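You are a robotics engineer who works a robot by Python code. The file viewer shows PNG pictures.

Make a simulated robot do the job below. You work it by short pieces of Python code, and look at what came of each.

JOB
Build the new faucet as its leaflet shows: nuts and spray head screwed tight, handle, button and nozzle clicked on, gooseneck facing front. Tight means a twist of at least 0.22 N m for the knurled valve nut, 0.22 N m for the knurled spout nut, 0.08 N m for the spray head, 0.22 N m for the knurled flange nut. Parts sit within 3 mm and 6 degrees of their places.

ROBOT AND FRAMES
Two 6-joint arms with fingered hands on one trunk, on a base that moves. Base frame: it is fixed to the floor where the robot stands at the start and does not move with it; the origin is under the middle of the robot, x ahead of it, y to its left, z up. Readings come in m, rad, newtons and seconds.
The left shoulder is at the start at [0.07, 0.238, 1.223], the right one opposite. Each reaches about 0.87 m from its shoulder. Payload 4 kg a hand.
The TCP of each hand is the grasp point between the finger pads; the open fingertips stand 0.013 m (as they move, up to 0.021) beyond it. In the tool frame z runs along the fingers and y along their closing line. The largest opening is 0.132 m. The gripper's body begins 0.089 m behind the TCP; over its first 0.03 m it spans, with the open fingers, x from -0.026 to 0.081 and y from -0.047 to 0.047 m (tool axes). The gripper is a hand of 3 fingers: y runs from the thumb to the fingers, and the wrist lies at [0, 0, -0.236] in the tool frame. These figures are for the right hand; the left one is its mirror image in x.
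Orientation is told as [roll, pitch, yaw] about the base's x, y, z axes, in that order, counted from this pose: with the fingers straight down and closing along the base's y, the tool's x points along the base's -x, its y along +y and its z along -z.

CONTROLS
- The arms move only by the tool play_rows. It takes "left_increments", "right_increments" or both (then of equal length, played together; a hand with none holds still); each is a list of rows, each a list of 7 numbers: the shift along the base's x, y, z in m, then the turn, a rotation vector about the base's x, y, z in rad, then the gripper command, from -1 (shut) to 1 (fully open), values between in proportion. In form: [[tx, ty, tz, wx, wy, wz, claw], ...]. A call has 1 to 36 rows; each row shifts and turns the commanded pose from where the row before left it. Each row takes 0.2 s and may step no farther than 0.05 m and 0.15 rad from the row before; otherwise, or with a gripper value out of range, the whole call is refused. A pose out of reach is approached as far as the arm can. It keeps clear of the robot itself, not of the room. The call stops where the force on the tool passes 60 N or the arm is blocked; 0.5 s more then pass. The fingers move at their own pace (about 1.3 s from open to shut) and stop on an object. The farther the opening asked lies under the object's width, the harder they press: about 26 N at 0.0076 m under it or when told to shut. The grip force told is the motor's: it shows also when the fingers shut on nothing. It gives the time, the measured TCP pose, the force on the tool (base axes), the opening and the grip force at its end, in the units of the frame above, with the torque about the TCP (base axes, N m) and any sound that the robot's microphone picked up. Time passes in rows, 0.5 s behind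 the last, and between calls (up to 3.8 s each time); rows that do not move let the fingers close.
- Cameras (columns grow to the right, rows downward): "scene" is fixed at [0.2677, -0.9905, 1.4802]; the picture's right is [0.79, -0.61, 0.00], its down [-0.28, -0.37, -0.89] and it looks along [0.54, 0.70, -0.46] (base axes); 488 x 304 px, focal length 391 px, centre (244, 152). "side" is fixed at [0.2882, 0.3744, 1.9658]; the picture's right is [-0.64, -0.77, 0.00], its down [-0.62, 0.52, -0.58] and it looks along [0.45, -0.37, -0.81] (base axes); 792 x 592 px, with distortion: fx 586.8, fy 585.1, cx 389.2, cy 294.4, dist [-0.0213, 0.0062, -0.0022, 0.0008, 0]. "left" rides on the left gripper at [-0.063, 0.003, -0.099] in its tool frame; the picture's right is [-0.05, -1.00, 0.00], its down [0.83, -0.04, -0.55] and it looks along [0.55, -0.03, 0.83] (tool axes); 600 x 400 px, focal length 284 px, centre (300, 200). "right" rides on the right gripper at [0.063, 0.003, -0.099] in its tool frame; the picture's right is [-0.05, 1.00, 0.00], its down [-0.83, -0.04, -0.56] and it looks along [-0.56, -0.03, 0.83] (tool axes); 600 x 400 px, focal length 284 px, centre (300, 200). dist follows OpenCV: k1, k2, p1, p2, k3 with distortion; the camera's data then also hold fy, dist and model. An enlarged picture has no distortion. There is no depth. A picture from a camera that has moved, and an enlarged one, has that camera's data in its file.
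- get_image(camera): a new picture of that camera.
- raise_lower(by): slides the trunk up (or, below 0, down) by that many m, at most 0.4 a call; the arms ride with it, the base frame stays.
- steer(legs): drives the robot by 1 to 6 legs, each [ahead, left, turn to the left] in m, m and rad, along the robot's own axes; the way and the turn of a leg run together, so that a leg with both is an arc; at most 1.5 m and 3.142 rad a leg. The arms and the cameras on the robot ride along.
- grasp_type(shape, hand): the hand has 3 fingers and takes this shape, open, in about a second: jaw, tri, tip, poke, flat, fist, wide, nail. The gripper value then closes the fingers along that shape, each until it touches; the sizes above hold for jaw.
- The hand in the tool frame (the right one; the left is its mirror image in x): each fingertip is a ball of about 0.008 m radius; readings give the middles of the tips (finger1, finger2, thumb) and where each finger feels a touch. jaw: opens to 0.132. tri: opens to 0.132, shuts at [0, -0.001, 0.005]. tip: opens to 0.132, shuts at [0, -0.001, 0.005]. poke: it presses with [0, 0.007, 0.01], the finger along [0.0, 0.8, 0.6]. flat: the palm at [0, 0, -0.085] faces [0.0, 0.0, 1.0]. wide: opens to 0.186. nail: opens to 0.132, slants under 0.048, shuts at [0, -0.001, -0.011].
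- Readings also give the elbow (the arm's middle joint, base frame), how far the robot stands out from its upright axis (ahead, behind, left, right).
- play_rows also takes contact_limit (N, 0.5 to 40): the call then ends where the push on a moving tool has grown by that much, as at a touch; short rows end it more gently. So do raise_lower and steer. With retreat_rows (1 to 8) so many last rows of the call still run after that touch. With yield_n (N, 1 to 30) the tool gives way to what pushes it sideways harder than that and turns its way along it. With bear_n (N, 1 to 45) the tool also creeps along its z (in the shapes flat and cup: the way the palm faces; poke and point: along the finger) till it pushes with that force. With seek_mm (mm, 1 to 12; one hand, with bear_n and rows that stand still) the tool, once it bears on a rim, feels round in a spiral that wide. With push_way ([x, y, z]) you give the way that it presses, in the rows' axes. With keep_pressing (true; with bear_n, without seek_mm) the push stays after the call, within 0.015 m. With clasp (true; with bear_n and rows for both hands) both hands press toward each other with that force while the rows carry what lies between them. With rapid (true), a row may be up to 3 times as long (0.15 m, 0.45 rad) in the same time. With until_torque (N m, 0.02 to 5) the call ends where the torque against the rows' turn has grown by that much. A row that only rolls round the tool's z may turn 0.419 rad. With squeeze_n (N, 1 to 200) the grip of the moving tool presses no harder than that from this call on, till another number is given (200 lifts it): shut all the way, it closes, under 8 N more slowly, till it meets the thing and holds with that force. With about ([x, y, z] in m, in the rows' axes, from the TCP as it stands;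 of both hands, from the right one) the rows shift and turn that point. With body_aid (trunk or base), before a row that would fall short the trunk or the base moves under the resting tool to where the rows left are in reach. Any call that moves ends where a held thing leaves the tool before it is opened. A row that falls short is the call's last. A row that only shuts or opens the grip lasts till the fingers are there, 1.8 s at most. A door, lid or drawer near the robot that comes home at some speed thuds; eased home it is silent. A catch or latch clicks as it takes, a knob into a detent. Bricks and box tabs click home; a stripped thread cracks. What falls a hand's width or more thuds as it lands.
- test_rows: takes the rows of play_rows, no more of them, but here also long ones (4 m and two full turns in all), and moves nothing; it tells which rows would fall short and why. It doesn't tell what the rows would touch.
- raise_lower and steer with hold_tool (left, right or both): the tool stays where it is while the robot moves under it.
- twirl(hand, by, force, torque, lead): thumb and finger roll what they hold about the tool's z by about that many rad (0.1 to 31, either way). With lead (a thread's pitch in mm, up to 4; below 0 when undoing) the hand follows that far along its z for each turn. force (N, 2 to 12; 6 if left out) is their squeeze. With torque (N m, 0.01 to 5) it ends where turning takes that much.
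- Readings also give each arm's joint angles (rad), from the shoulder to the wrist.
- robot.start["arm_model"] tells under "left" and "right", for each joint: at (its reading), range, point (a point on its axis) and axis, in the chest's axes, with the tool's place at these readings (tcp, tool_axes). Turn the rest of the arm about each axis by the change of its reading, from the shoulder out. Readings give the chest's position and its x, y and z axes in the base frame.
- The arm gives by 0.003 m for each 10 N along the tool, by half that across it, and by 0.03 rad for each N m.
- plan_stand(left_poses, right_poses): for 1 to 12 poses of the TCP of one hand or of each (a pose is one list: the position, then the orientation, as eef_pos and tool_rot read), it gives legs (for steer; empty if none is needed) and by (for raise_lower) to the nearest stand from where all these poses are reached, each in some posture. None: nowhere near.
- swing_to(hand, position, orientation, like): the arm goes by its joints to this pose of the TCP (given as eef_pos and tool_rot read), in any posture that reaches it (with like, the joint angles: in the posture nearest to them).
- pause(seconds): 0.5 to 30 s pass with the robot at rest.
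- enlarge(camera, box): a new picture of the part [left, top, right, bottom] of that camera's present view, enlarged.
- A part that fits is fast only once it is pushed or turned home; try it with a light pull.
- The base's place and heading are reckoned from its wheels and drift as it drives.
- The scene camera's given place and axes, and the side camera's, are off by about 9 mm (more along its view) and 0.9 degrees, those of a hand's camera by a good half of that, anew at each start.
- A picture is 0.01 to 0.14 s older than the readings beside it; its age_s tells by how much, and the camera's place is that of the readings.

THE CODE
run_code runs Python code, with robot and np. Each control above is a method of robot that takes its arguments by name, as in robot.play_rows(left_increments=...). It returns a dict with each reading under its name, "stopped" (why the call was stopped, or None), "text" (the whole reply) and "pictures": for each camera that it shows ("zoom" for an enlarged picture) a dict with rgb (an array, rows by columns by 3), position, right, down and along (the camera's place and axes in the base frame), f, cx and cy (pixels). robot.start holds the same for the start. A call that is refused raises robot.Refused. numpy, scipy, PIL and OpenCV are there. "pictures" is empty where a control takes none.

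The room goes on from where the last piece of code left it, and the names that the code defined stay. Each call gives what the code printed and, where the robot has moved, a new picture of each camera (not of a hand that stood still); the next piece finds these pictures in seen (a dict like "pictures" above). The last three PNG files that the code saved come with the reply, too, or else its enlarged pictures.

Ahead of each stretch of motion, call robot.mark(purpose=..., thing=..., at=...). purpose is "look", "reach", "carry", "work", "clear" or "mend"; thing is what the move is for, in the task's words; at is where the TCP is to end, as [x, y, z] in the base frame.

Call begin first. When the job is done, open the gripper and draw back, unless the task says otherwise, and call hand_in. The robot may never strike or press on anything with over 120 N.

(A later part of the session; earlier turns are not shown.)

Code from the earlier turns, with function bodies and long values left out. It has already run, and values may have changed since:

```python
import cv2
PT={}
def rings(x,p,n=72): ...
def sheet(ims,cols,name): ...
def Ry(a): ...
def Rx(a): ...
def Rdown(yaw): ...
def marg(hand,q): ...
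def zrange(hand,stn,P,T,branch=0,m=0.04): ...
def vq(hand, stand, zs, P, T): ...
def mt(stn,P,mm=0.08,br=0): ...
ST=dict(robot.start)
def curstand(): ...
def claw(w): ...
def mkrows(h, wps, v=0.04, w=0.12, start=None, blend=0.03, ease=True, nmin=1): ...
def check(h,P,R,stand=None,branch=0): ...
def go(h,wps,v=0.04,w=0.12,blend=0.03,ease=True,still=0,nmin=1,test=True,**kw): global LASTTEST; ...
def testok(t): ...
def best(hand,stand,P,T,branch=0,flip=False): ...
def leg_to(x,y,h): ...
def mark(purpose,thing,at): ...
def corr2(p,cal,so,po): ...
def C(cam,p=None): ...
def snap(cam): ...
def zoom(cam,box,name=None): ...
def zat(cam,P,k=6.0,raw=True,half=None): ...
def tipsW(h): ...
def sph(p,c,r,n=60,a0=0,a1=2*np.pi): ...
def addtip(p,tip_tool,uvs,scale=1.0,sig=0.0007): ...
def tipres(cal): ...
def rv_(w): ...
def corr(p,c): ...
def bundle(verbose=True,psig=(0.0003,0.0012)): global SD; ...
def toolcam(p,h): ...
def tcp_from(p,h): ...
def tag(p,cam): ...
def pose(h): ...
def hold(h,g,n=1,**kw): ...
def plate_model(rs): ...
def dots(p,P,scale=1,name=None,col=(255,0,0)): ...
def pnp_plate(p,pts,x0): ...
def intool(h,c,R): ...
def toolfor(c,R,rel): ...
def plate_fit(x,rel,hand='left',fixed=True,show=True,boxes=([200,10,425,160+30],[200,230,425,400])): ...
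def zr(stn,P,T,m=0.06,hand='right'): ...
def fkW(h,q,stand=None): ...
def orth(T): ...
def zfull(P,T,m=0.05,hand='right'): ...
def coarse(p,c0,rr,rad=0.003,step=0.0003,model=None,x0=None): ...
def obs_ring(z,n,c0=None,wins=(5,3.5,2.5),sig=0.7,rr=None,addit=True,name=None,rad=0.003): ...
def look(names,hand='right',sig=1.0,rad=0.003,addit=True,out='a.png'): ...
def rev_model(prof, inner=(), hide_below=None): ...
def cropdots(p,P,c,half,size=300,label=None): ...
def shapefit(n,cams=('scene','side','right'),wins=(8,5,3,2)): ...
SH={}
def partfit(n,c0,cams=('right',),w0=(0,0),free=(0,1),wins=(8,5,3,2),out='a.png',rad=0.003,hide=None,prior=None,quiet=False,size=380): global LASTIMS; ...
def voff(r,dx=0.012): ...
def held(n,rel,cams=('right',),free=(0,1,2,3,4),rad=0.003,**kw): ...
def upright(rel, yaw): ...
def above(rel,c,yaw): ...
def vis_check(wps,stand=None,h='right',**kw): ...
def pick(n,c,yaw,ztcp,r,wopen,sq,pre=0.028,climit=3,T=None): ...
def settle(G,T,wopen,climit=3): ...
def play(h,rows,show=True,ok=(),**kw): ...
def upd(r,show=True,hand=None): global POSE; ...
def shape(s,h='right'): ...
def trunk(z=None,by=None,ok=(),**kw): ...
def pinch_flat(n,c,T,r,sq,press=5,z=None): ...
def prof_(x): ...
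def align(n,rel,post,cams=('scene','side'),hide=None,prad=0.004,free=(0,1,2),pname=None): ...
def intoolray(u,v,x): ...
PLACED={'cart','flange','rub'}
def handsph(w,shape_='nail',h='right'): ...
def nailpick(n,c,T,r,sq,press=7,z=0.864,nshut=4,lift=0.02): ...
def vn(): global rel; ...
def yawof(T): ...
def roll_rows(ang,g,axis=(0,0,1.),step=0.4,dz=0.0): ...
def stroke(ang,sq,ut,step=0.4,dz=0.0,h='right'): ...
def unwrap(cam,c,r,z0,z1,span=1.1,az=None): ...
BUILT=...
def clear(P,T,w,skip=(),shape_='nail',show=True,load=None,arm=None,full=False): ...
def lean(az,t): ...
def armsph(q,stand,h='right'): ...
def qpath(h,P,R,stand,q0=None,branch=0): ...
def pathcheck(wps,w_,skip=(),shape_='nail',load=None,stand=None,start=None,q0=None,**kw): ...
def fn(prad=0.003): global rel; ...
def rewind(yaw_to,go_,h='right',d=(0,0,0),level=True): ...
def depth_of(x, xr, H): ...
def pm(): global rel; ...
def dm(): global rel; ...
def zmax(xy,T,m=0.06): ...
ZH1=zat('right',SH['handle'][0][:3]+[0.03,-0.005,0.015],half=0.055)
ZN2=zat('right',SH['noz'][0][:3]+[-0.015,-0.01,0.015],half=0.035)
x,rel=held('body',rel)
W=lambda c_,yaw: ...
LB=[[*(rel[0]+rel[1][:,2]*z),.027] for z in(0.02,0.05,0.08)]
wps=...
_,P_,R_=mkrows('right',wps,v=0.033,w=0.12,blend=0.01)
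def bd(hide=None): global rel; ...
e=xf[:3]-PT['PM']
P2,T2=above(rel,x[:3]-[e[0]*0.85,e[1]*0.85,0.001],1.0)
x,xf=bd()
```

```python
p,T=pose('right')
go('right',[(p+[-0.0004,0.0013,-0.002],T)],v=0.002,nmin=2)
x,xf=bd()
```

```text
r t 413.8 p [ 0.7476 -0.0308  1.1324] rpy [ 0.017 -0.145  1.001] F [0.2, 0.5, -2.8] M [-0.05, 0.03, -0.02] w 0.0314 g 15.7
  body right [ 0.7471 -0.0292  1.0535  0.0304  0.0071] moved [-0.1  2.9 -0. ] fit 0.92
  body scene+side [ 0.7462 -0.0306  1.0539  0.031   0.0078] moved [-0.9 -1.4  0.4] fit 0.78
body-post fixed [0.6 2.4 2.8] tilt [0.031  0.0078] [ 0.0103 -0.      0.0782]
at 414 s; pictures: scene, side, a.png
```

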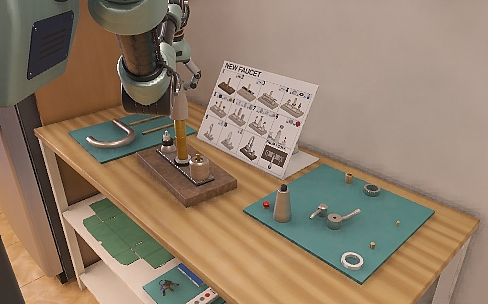

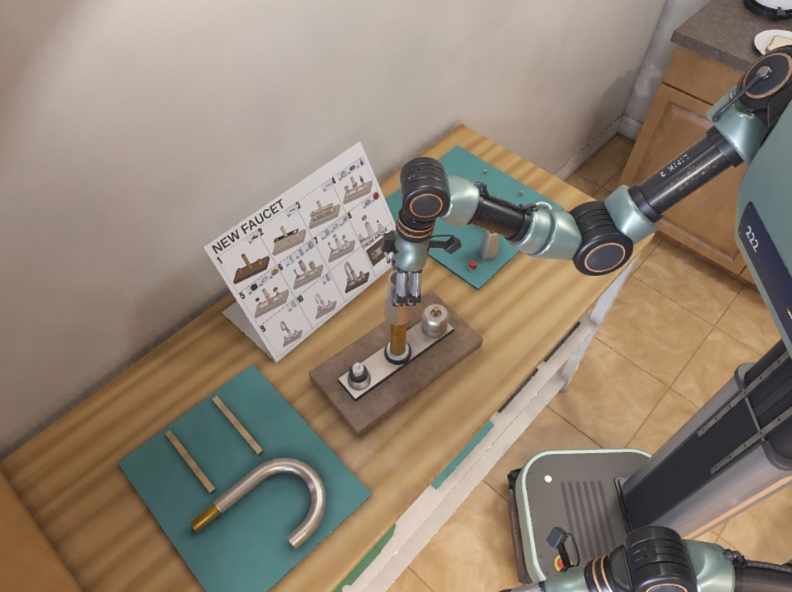

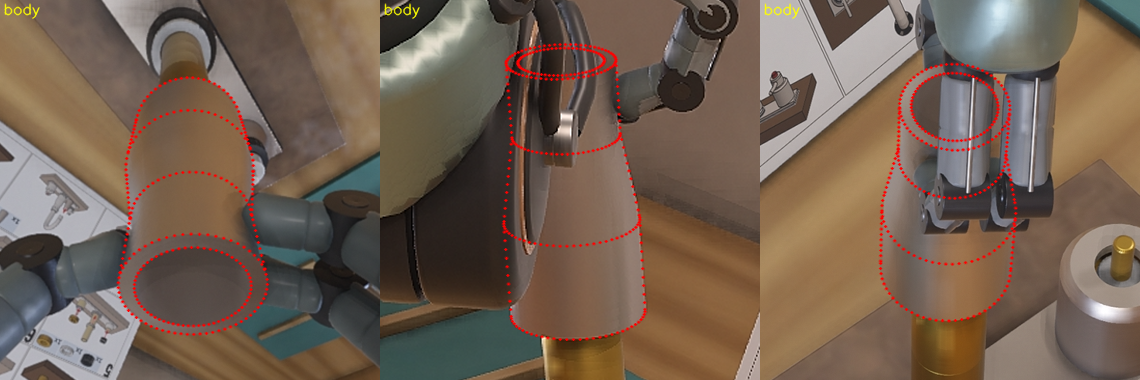

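```python
p,T=pose('right');e=xf[:3]-PT['PM']
P2,T2=above(rel,x[:3]-[e[0],e[1],0.0],1.0);print(P2-p)
go('right',[(P2,T2)],v=0.002,nmin=2)
x,xf=bd()
```

```text
[-0.0011 -0.      0.    ]
r t 414.7 p [ 0.7467 -0.0312  1.1333] rpy [-0.004 -0.128  1.002] F [0.6, 0.2, -3.0] M [-0.02, 0.0, 0.04] w 0.0314 g 15.1
  body right [ 0.7472 -0.0308  1.0545  0.0155 -0.0046] moved [0.3 0.9 0. ] fit 0.91
  body scene+side [ 0.7454 -0.0306  1.0548  0.017  -0.0053] moved [-1.7  0.2  0.3] fit 0.82
body-post fixed [-0.3  2.4  3.7] tilt [ 0.017  -0.0053] [0.0094 0.0002 0.0783]
at 415 s; pictures: scene, side, a.png
```

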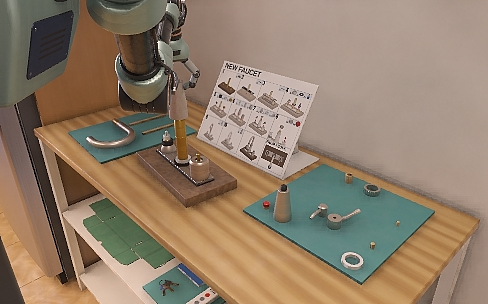

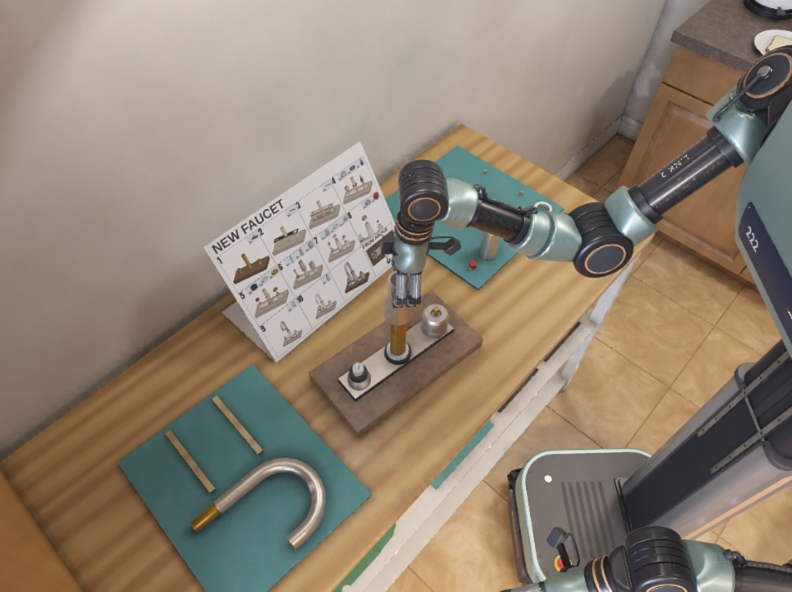

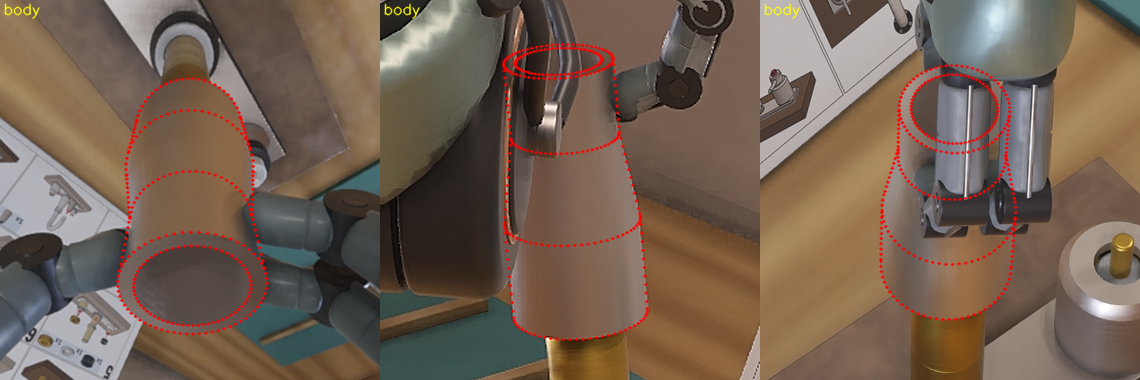

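```python
p,T=pose('right')
r=go('right',[(p+[0.0002,-0.0018,-0.0005],T),(p+[0.0002,-0.0018,-0.014],T)],v=0.002,blend=0.0003,contact_limit=2.5)
x,xf=bd()
```

```text
r t 416.8 p [ 0.7482 -0.0327  1.1192] rpy [-0.006 -0.128  1.002] F [-1.6, -0.5, -3.0] M [0.01, -0.03, 0.01] w 0.0314 g 15.1
  body right [ 0.7486 -0.0326  1.0402  0.0094 -0.004 ] moved [-0.2 -0.4 -0.1] fit 0.90
  body scene+side [ 0.7458 -0.0337  1.0407  0.0101 -0.0025] moved [-2.8 -1.1  0.5] fit 0.79
body-post fixed [  0.1  -0.7 -10.4] tilt [ 0.0101 -0.0025] [0.0099 0.0002 0.0783]
at 417 s; pictures: scene, right, side, a.png
```

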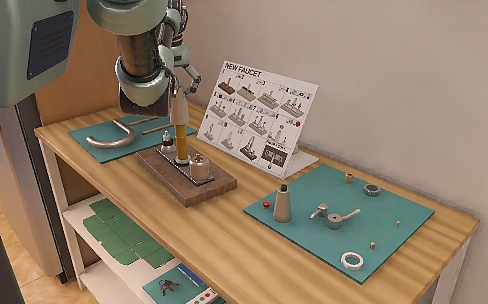

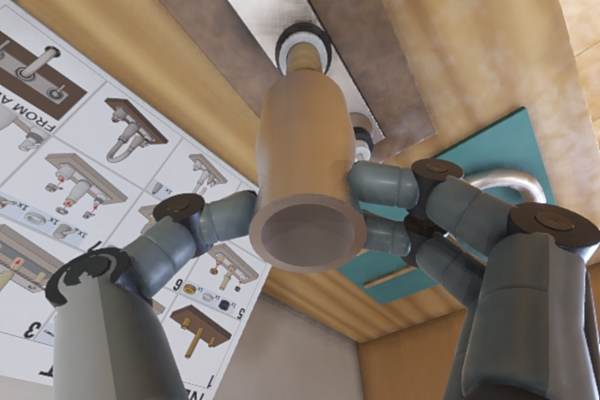

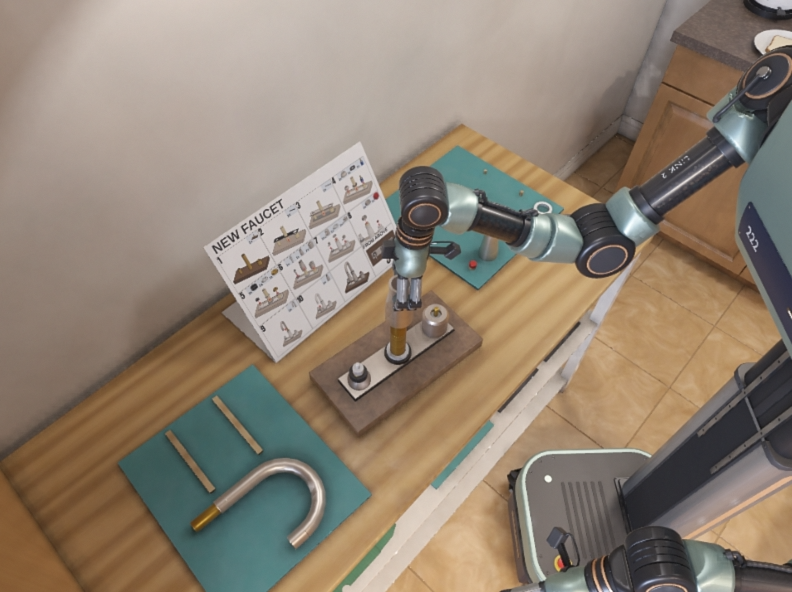

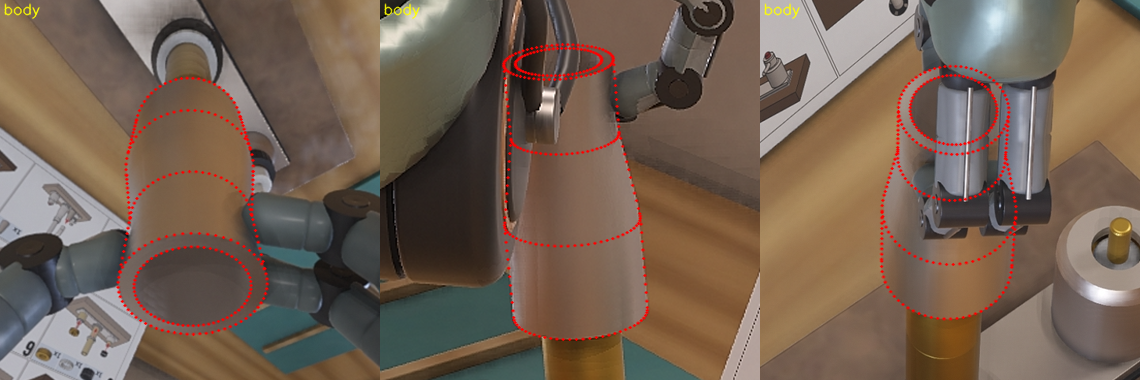

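```python
p,T=pose('right')
r=go('right',[(p+[-0.0003,0.001,-0.03],T),(p+[-0.0003,0.001,-0.125],T)],v=0.005,blend=0.002,contact_limit=7)
x,xf=bd()
```

```text
r t 423.0 p [ 0.7484 -0.0314  0.9986] rpy [-0.006 -0.129  1.002] F [0.1, -0.3, -0.9] M [0.03, 0.06, 0.0] w 0.0312 g 15.1
   STOP: stopped in row 27 (right hand): the force on the tool changed by as much as was asked 
  body right [ 0.7486 -0.0321  0.9195 -0.0052 -0.0014] moved [-0.2 -0.7 -0.2] fit 0.74
  body scene+side [ 0.7459 -0.0324  0.9195 -0.0026  0.    ] moved [-2.7 -0.4 -0. ] fit 0.84
body-post fixed [   0.2    0.5 -131.6] tilt [-0.0026  0.    ] [ 0.0106 -0.      0.0784]
at 423 s; pictures: scene, right, side, a.png
```

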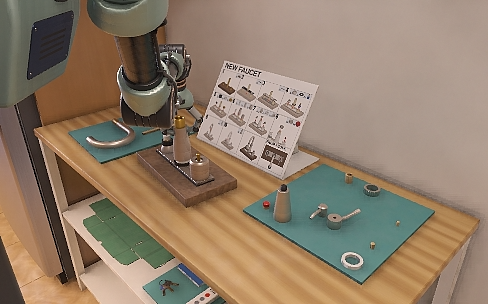

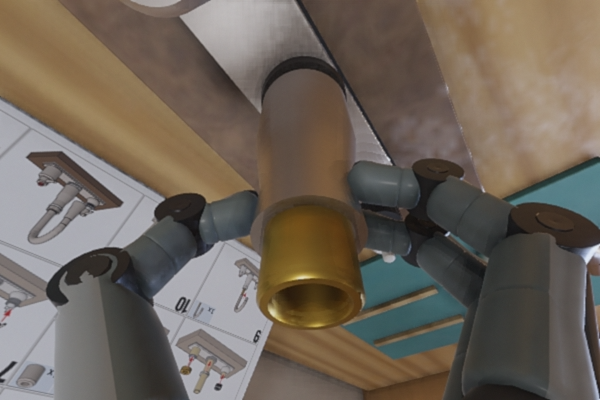

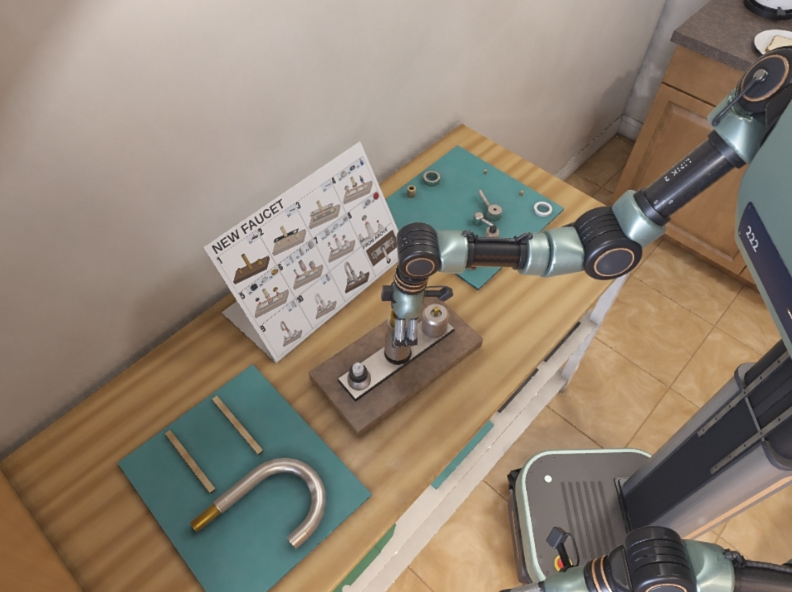

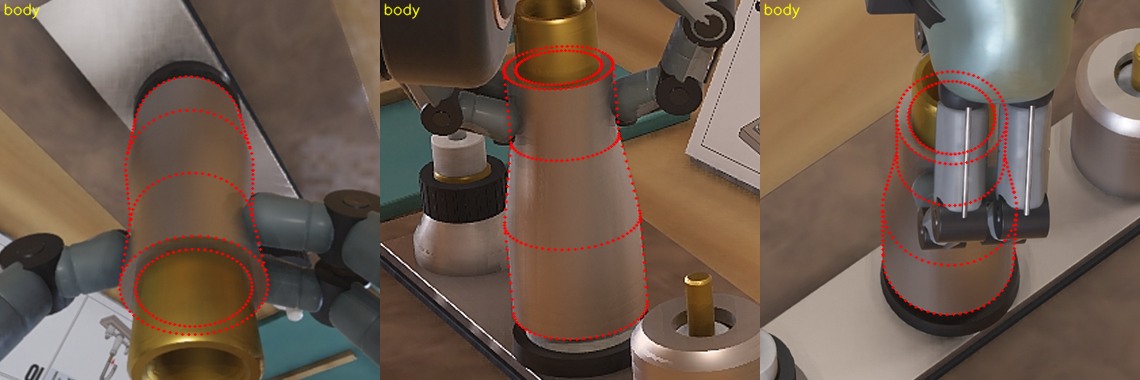

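```python
p,T=pose('right');mark('clear','spout body',[p[0],p[1],1.08])
hold('right',claw(0.051),1)
BUILT['PM']=(np.array([*PT['PM'][:2],0.903]),np.array([[.028,0],[.0268,.057],[.021,.092],[.021,.122],[.0157,.122],[.0157,.148]]))
c=SH['w2'][0][:3].copy();st=curstand()
def zmaxT(xy,T,m=0.06):
    zz=[z for z in np.arange(0.86,1.2,0.005) if best('right',st,np.array([*xy,z]),T)>m]
    return float(round(zz[-1],3)) if zz else None
print([zmaxT(xy,Rdown(-0.3)) for xy in(c[:2],(0.87,-0.58),(0.89,-0.55),(0.91,-0.5),(0.91,-0.42))])
for yaw in np.arange(-1.5,0.8,0.3): print(round(yaw,1),round(best('right',st,[c[0],c[1],0.868],Rdown(yaw)),2),end=' ');clear([c[0],c[1],0.868],Rdown(yaw),0.051,('w2',))
```

```text
r t 424.1 p [ 0.748  -0.0316  0.9983] rpy [-0.006 -0.129  1.001] F [-0.4, -0.2, -0.2] M [0.01, 0.01, -0.02] w 0.0506 g 0.0
[0.94, 0.96, 0.98, 1.03, 1.135]
-1.5 0.62 [('peg2', 14), ('handle', 70), ('lever0', 82)]
-1.2 0.62 [('peg2', 12), ('handle', 57), ('lever0', 71)]
-0.9 0.62 [('peg2', 21), ('handle', 49), ('lever0', 67)]
-0.6 0.62 [('peg2', 34), ('handle', 48), ('spout2', 64)]
-0.3 0.62 [('peg2', 47), ('handle', 48), ('spout2', 65)]
0.0 0.62 [('handle', 52), ('peg2', 57), ('spout2', 64)]
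0.3 0.62 [('peg2', 61), ('handle', 63), ('spout2', 70)]
0.6 0.62 [('peg2', 49), ('handle', 78), ('spout2', 82)]
at 424 s; pictures: scene, right, side
```

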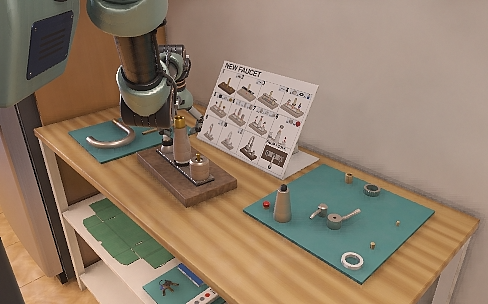

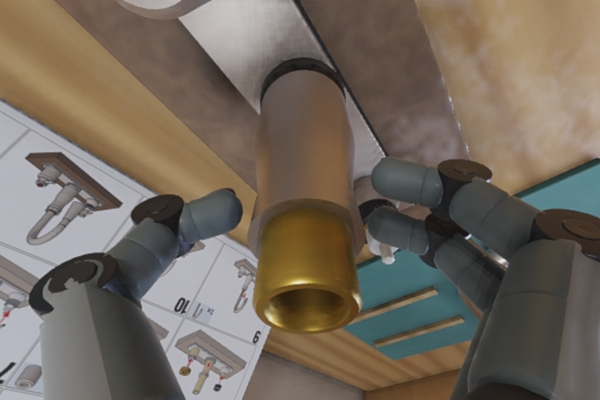

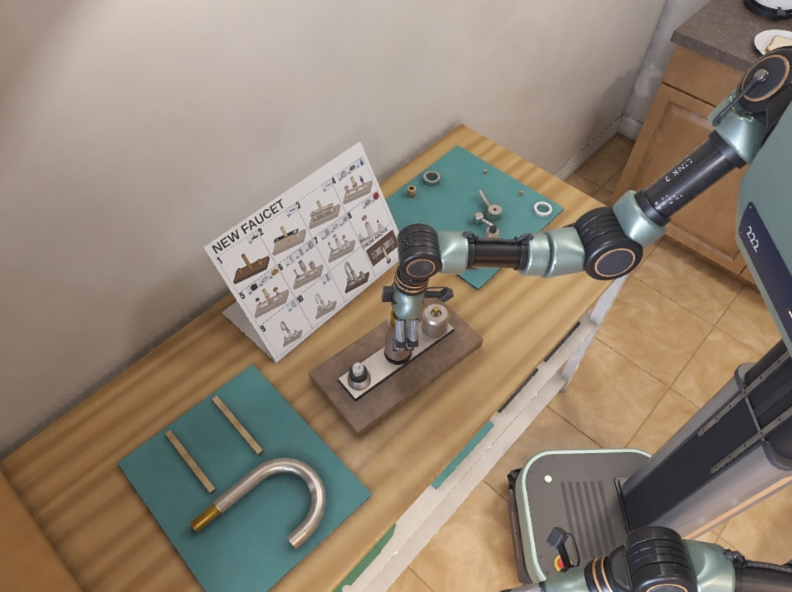

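```python
T2=Rdown(-0.4);G=np.array([c[0],c[1],0.868])-T2@[0,voff(.023),0];p,T=pose('right');g=claw(0.051)
wps=[([p[0],p[1],1.075],lean(1.0,0.08)@Rdown(1.0),g),([0.85,-0.2,1.05],lean(0.6,0.03)@Rdown(0.5),g),([0.90,-0.42,1.0],Rdown(-0.1),g),([0.875,-0.56,0.945],Rdown(-0.35),g),([G[0],G[1],0.915],T2,g),([G[0],G[1],0.899],T2,g)]
rows=pathcheck(wps,0.051,v=0.04,blend=0.012)
mark('reach','second white washer',G)
go('right',wps,v=0.04,blend=0.012)
x=partfit('w2',c,('right',),rad=0.004);i1=LASTIMS
xb=partfit('body',[*PT['PM'][:2],0.9197],('scene','side'),free=(0,1,2,3,4),rad=0.002);sheet(i1+LASTIMS,3,'a.png')
```

```text
20 rows; margins [0.27, 0.27, 0.26, 0.19, 0.16, 0.15, 0.15, 0.16, 0.18, 0.22, 0.28, 0.36, 0.45, 0.55, 0.68, 0.8, 0.66, 0.53, 0.43, 0.41, 0.48] q [-0.67  1.1   0.    1.34  1.29 -0.81 -0.56] maxdq [0.15 0.11 0.   0.06 0.11 0.14 0.11]
  clear PM:4 PM:4 PM:14 PM:18 PM:18 PM:41 PM:71 PR:99 PR:116 spray:119 spray:89 spray:69 spray:63 spray:56 spray:49 spray:57 handle:64 handle:53 w2:48 w2:33 w2:21
r t 429.1 p [ 0.8475 -0.6129  0.8978] rpy [-0.001  0.003 -0.4  ] F [0.6, -0.3, -0.2] M [0.01, -0.01, 0.0] w 0.0507 g 0.0
  w2 right [ 0.848  -0.6098  0.8693  0.      0.    ] moved [-0.3 -0.5  0. ] fit 0.80
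  body scene+side [ 0.7456 -0.0324  0.9195  0.0008  0.0012] moved [-0.1  0.5 -0.2] fit 0.85
at 429 s; pictures: scene, right, side, a.png
```

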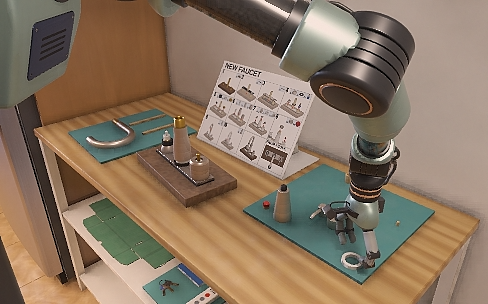

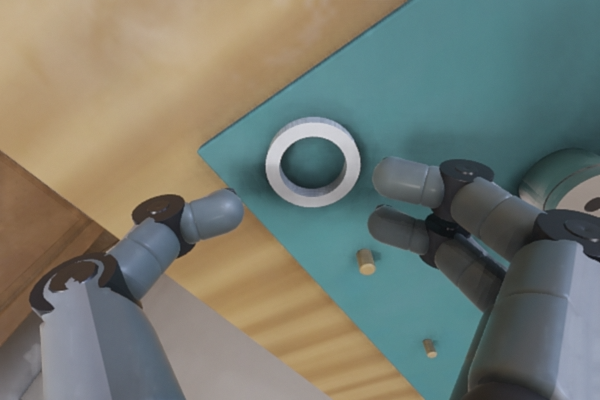

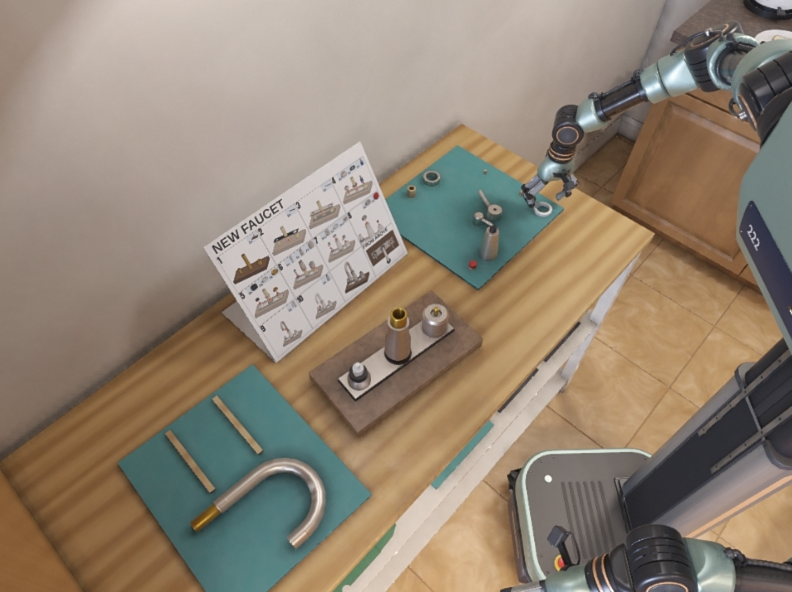

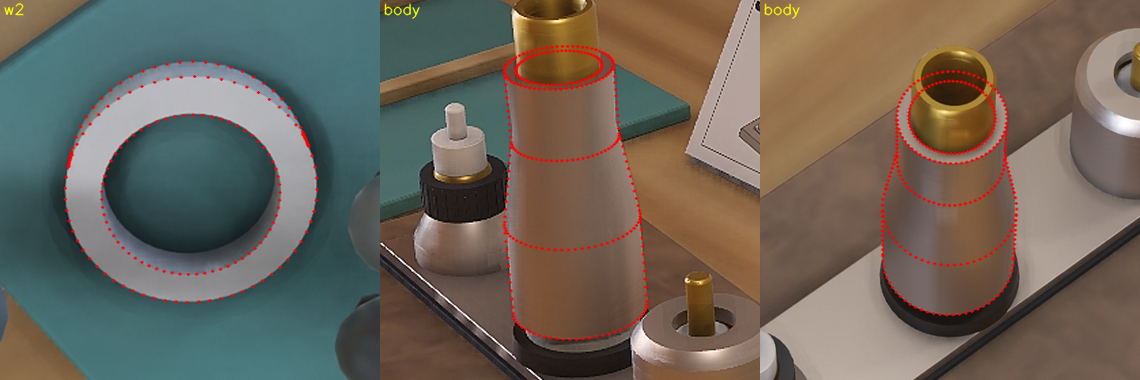

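```python
c=x[:3].copy()
rel,p=nailpick('w2',c,T2,0.023,14)
mark('carry','second white washer',[PT['PM'][0],PT['PM'][1],1.026])
go('right',[(p+[0,0,0.028],T2)],v=0.009)
x,rel=held('w2',rel);print(rel[0],ST['right_touch'])
```

```text
r t 430.2 p [ 0.8479 -0.609   0.8788] rpy [-0.002 -0.001 -0.4  ] F [0.1, 0.3, -0.6] M [-0.01, 0.0, -0.03] w 0.0507 g 0.1
r t 431.7 p [ 0.8481 -0.6101  0.8685] rpy [-0.001 -0.    -0.402] F [-0.1, 0.1, 0.9] M [0.04, 0.01, -0.01] w 0.0503 g 0.1
   STOP: stopped in row 5 (right hand): the force on the tool changed by as much as was asked 
r t 434.2 p [ 0.8466 -0.611   0.8658] rpy [-0.003 -0.003 -0.401] F [0.3, 0.1, 7.0] M [-0.02, 0.01, -0.02] w 0.0383 g 14.4
[[0.0123, 0.026, -0.0111], [-0.0128, 0.0271, -0.0115], [-0.0001, -0.0279, -0.0128]] [[0.0077, 0.0209, -0.0071], [-0.0114, 0.0213, -0.0105], [-0.0016, -0.022, -0.0081]]
r t 435.6 p [ 0.8475 -0.61    0.891 ] rpy [ 0.009  0.006 -0.399] F [0.4, -0.6, -0.2] M [0.0, 0.0, 0.03] w 0.0372 g 14.5
  w2 right [ 0.8481 -0.6099  0.894   0.0373 -0.0094] moved [-0.8 -1.1 -0.5] fit 0.77
[-0.0005  0.0003 -0.003 ] [[0.0075, 0.0215, -0.0095], [-0.0107, 0.021, -0.0108], [-0.0009, -0.0227, -0.0089]]
at 436 s; pictures: scene, right, side, a.png
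```

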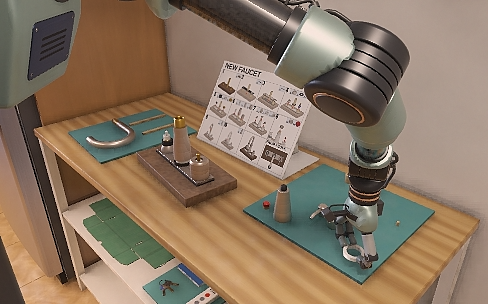

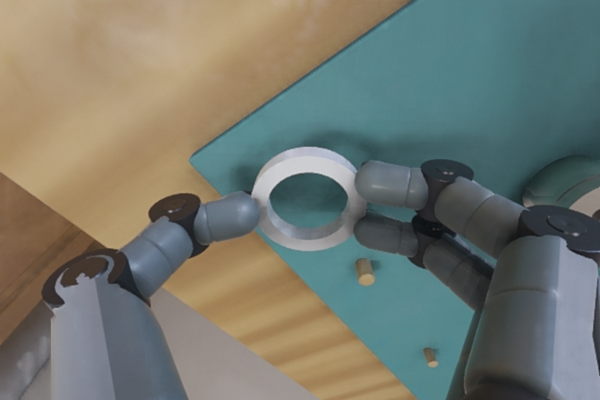

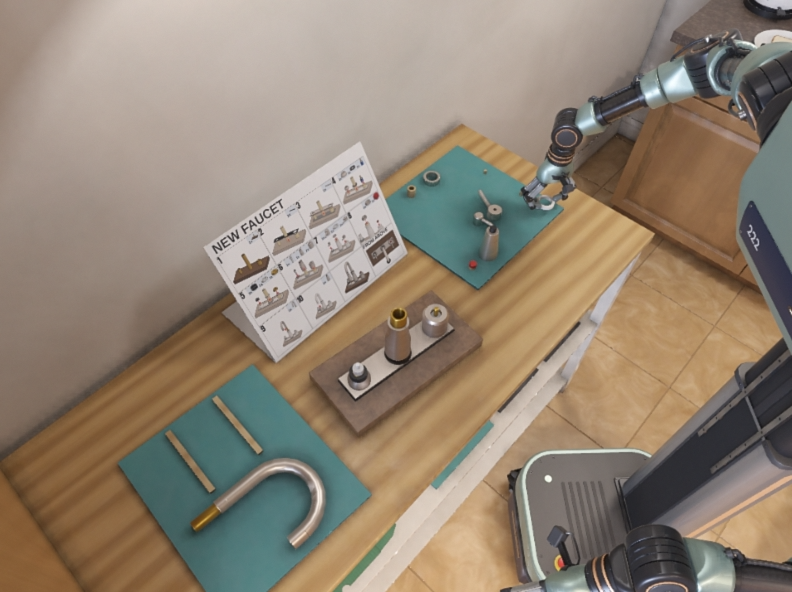

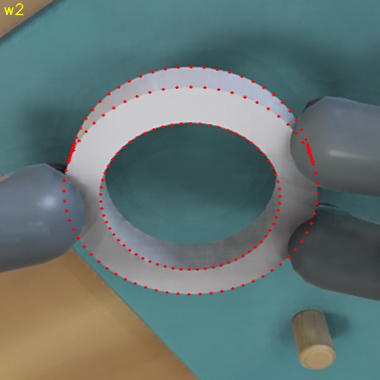

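```python
PLACED.add('w2')
W=lambda c_,yaw:above(rel,c_,yaw)
wps=[W([0.858,-0.595,0.92],-0.42),W([0.90,-0.52,0.96],-0.5),W([0.905,-0.40,1.01],-0.65),W([0.85,-0.2,1.055],-0.95),W([0.78,-0.08,1.073],-1.18),W(PT['PM']+[0.004,-0.005,0.016],-1.25),W(PT['PM']+[0.001,-0.001,0.007],-1.25)]
rows=pathcheck(wps,0.037,load=[[0,0,-.007,.024]],v=0.036,blend=0.01)
go('right',wps,v=0.036,blend=0.01)
eh,ef,rel=align('w2',rel,'PM')
```

```text
21 rows; margins [0.51, 0.5, 0.55, 0.66, 0.78, 0.76, 0.66, 0.55, 0.46, 0.38, 0.3, 0.24, 0.19, 0.15, 0.13, 0.11, 0.1, 0.1, 0.11, 0.14, 0.18, 0.21] q [ 0.66 -0.12  0.    1.12 -0.08 -1.8   0.63] maxdq [0.12 0.09 0.   0.07 0.09 0.11 0.09]
  clear peg2:47 peg2:48 peg2:53 handle:46 handle:46 handle:57 spray:64 spray:54 spray:54 spray:57 spray:71 spray:93 spray:120 PR:137 PR:121 PR:104 PR:90 PM:63 PM:32 PM:4 PM:-5 PM:-12
r t 440.9 p [ 0.7469 -0.036   1.0551] rpy [-0.034 -0.005 -1.253] F [0.6, 0.0, -1.1] M [-0.01, 0.02, 0.0] w 0.0361 g 14.3
  w2 right [ 0.7476 -0.0369  1.0563 -0.0137 -0.0708] moved [ 0.2 -0.5 -1.8] fit 0.73
  w2 scene+side [ 0.7463 -0.0354  1.0566 -0.0137 -0.0708] moved [-1.3  1.5  0.3] fit 0.84
post in hand frame [ 1.1 -1.4  0. ] fit 0.79 | part-post hand [ 0.7 -2.6  5.2] fixed [ 0.6 -2.4  5.5] | in tool [-0.0011  0.0004 -0.0012]
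at 441 s; pictures: scene, right, side, a.png
```

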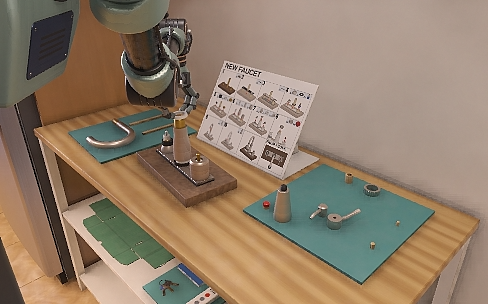

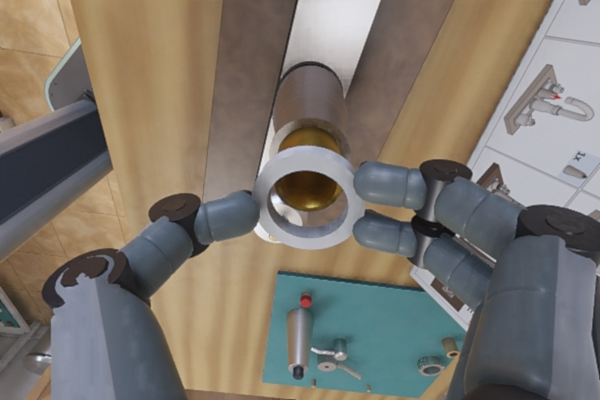

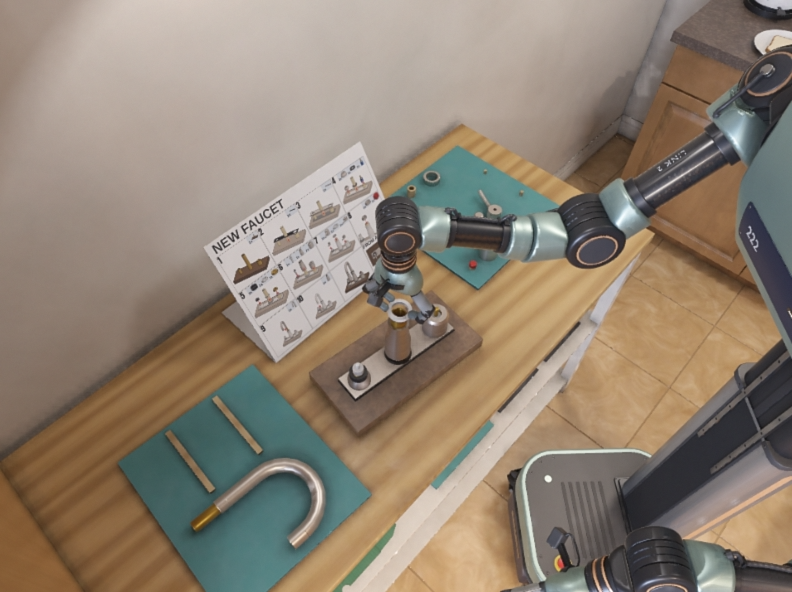

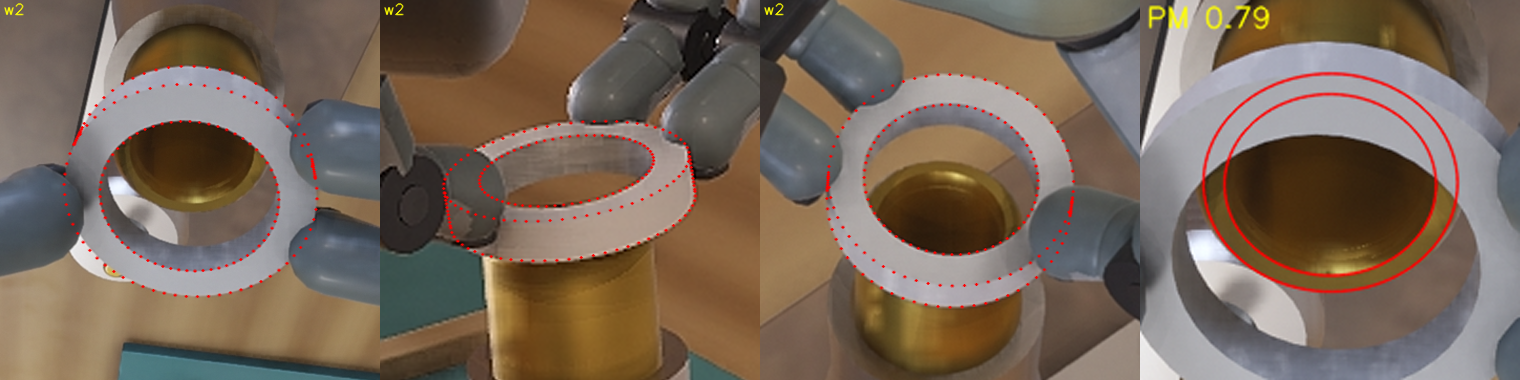

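```python
p,T=pose('right');e=(eh+ef)/2
P2,T2=above(rel,p+T@rel[0]-[e[0]*0.8,e[1]*0.8,0.001],-1.25)
go('right',[(P2,T2)],v=0.004,nmin=2)
eh,ef,rel=align('w2',rel,'PM')
```

```text
r t 441.8 p [ 0.7459 -0.0329  1.0539] rpy [-0.093  0.03  -1.25 ] F [0.5, 0.1, -0.6] M [0.04, 0.0, 0.01] w 0.0361 g 14.4
  w2 right [ 0.7468 -0.0337  1.0551  0.0079 -0.0023] moved [0.  0.1 0.1] fit 0.76
  w2 scene+side [ 0.7455 -0.0322  1.0552  0.0079 -0.0023] moved [-1.3  1.5  0.1] fit 0.83
post in hand frame [ 1.2 -1.3  0. ] fit 0.81 | part-post hand [-0.1  0.6  4. ] fixed [-0.2  0.8  4.1] | in tool [-0.001   0.0004 -0.0013]
at 442 s; pictures: scene, right, side, a.png
```

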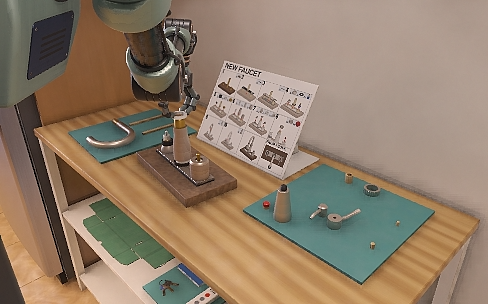

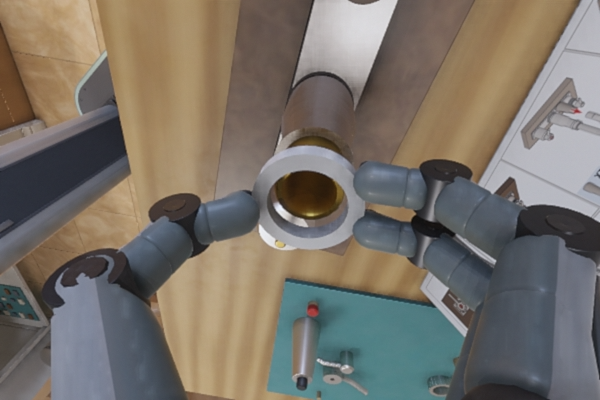

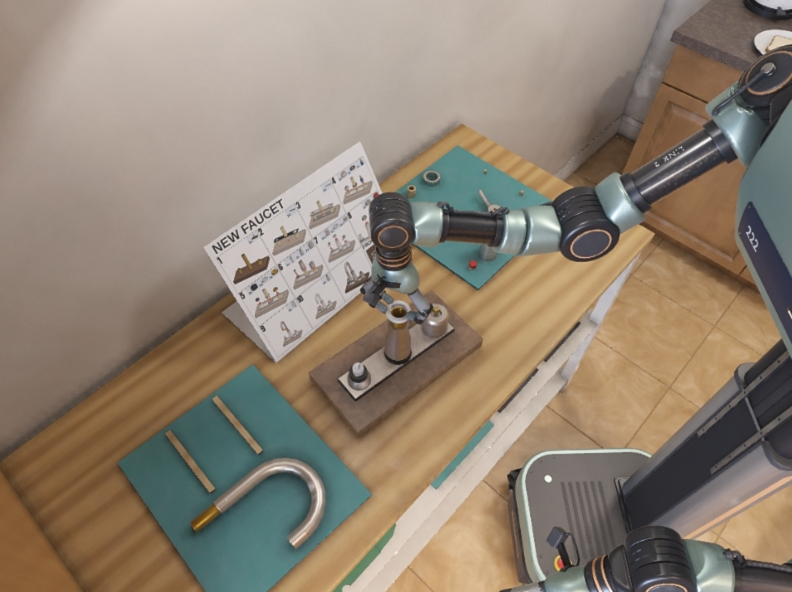

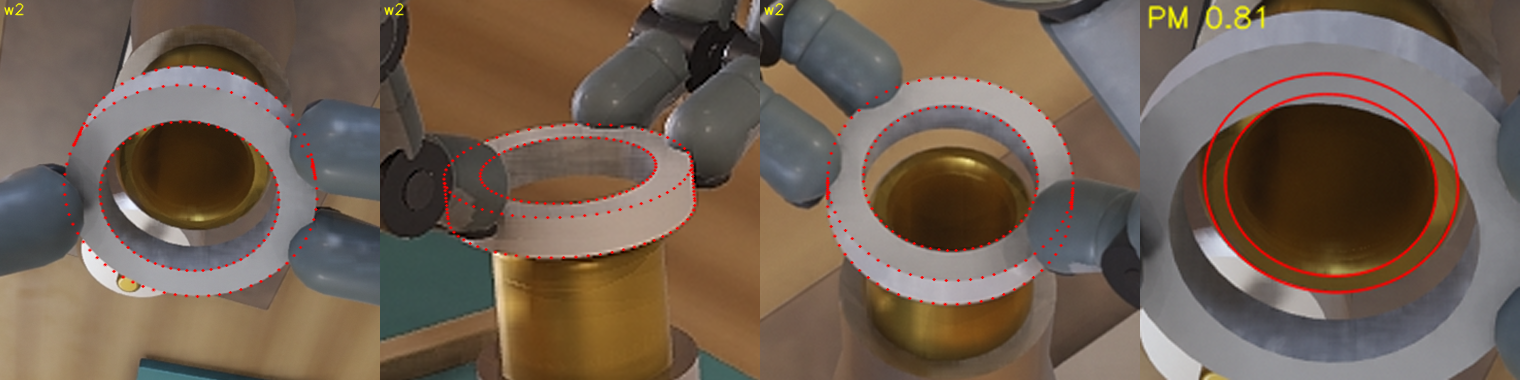

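```python
p,T=pose('right')
r=go('right',[(p+[0,-0.0004,-0.002],T),(p+[0,-0.0004,-0.033],T)],v=0.004,blend=0.0005,contact_limit=4)
x,rel=held('w2',rel,('right','scene','side'),rad=0.002)
```

```text
r t 444.4 p [ 0.7465 -0.0333  1.0235] rpy [-0.091  0.031 -1.252] F [-0.2, 0.0, 0.2] M [-0.02, -0.01, 0.01] w 0.0364 g 13.8
   STOP: stopped in row 10 (right hand): the force on the tool changed by as much as was asked 
  w2 right+scene+side [ 0.7478 -0.0338  1.0253  0.0061 -0.062 ] moved [0.5 0.3 0.6] fit 0.63
at 444 s; pictures: scene, right, side, a.png
```

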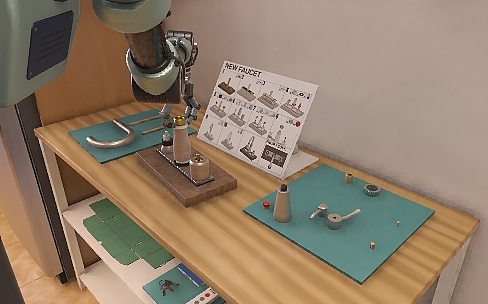

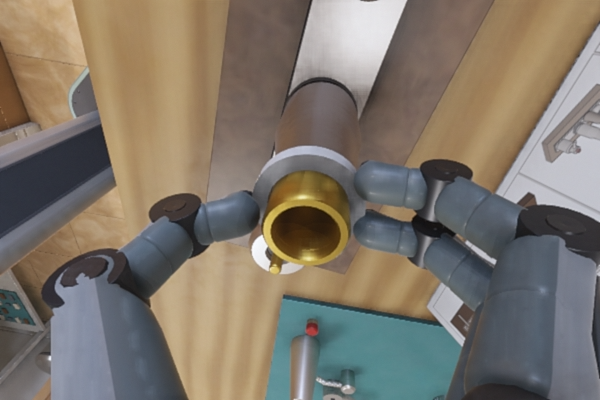

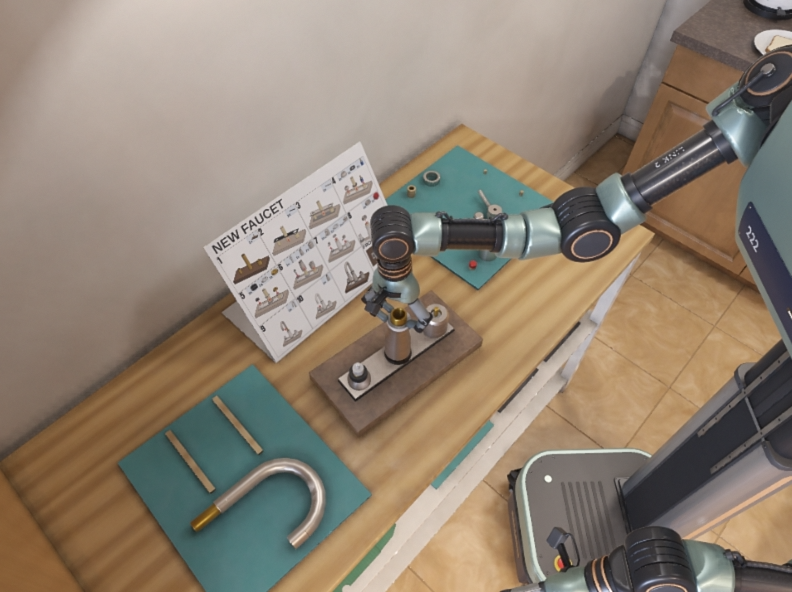

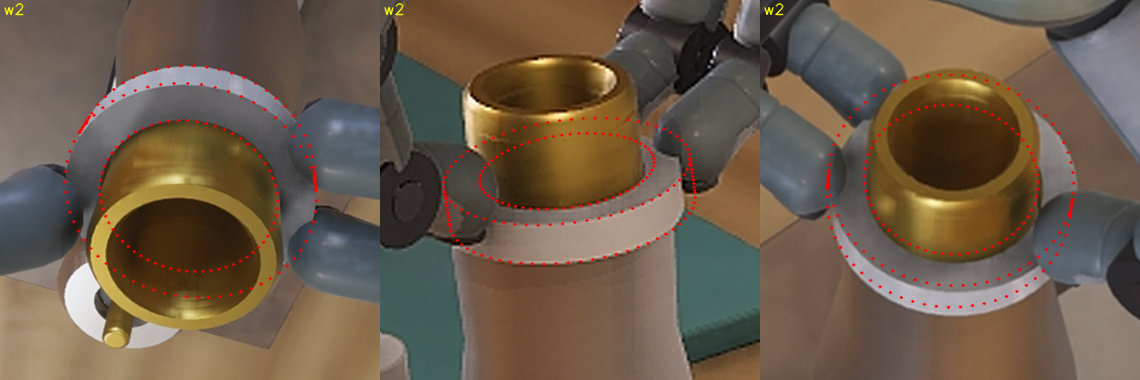

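```python
p,T=pose('right');mark('clear','second white washer',[p[0],p[1],1.075])
hold('right',claw(0.05),1)
xw=partfit('w2',[*PT['PM'][:2],1.025],('scene','side'),free=(0,1,2,3,4),rad=0.002,out='b.png')
BUILT['PM']=(np.array([*PT['PM'][:2],0.903]),np.array([[.028,0],[.0268,.057],[.021,.092],[.023,.122],[.023,.13],[.0157,.13],[.0157,.148]]))
ch=SH['handle'][0][:3];cn=SH['noz'][0][:3]
ZHs=[C(ZH1),zat('scene',ch+[0.03,-0.007,0.02],raw=False,half=0.045),zat('side',ch+[0.03,-0.007,0.02],raw=False,half=0.045)]
ZNs=[C(ZN2),zat('scene',cn+[-0.015,-0.012,0.02],raw=False,half=0.04),zat('side',cn+[-0.015,-0.012,0.02],raw=False,half=0.04)]
print([z['rgb'].shape for z in ZHs+ZNs])
sheet([cv2.resize(z['rgb'],(600,400)) for z in ZHs+ZNs],3,'a.png')
```

```text
r t 445.6 p [ 0.7467 -0.0332  1.0233] rpy [-0.09   0.031 -1.252] F [0.9, 0.3, 0.2] M [0.0, 0.02, -0.02] w 0.0498 g 0.0
  w2 scene+side [ 0.7451 -0.0336  1.0249  0.0007 -0.0046] moved [-0.6 -0.6 -0.1] fit 0.89
[(400, 600, 3), (304, 488, 3), (588, 792, 3), (400, 600, 3), (304, 488, 3), (588, 792, 3)]
at 446 s; pictures: scene, right, side, b.png, a.png
```

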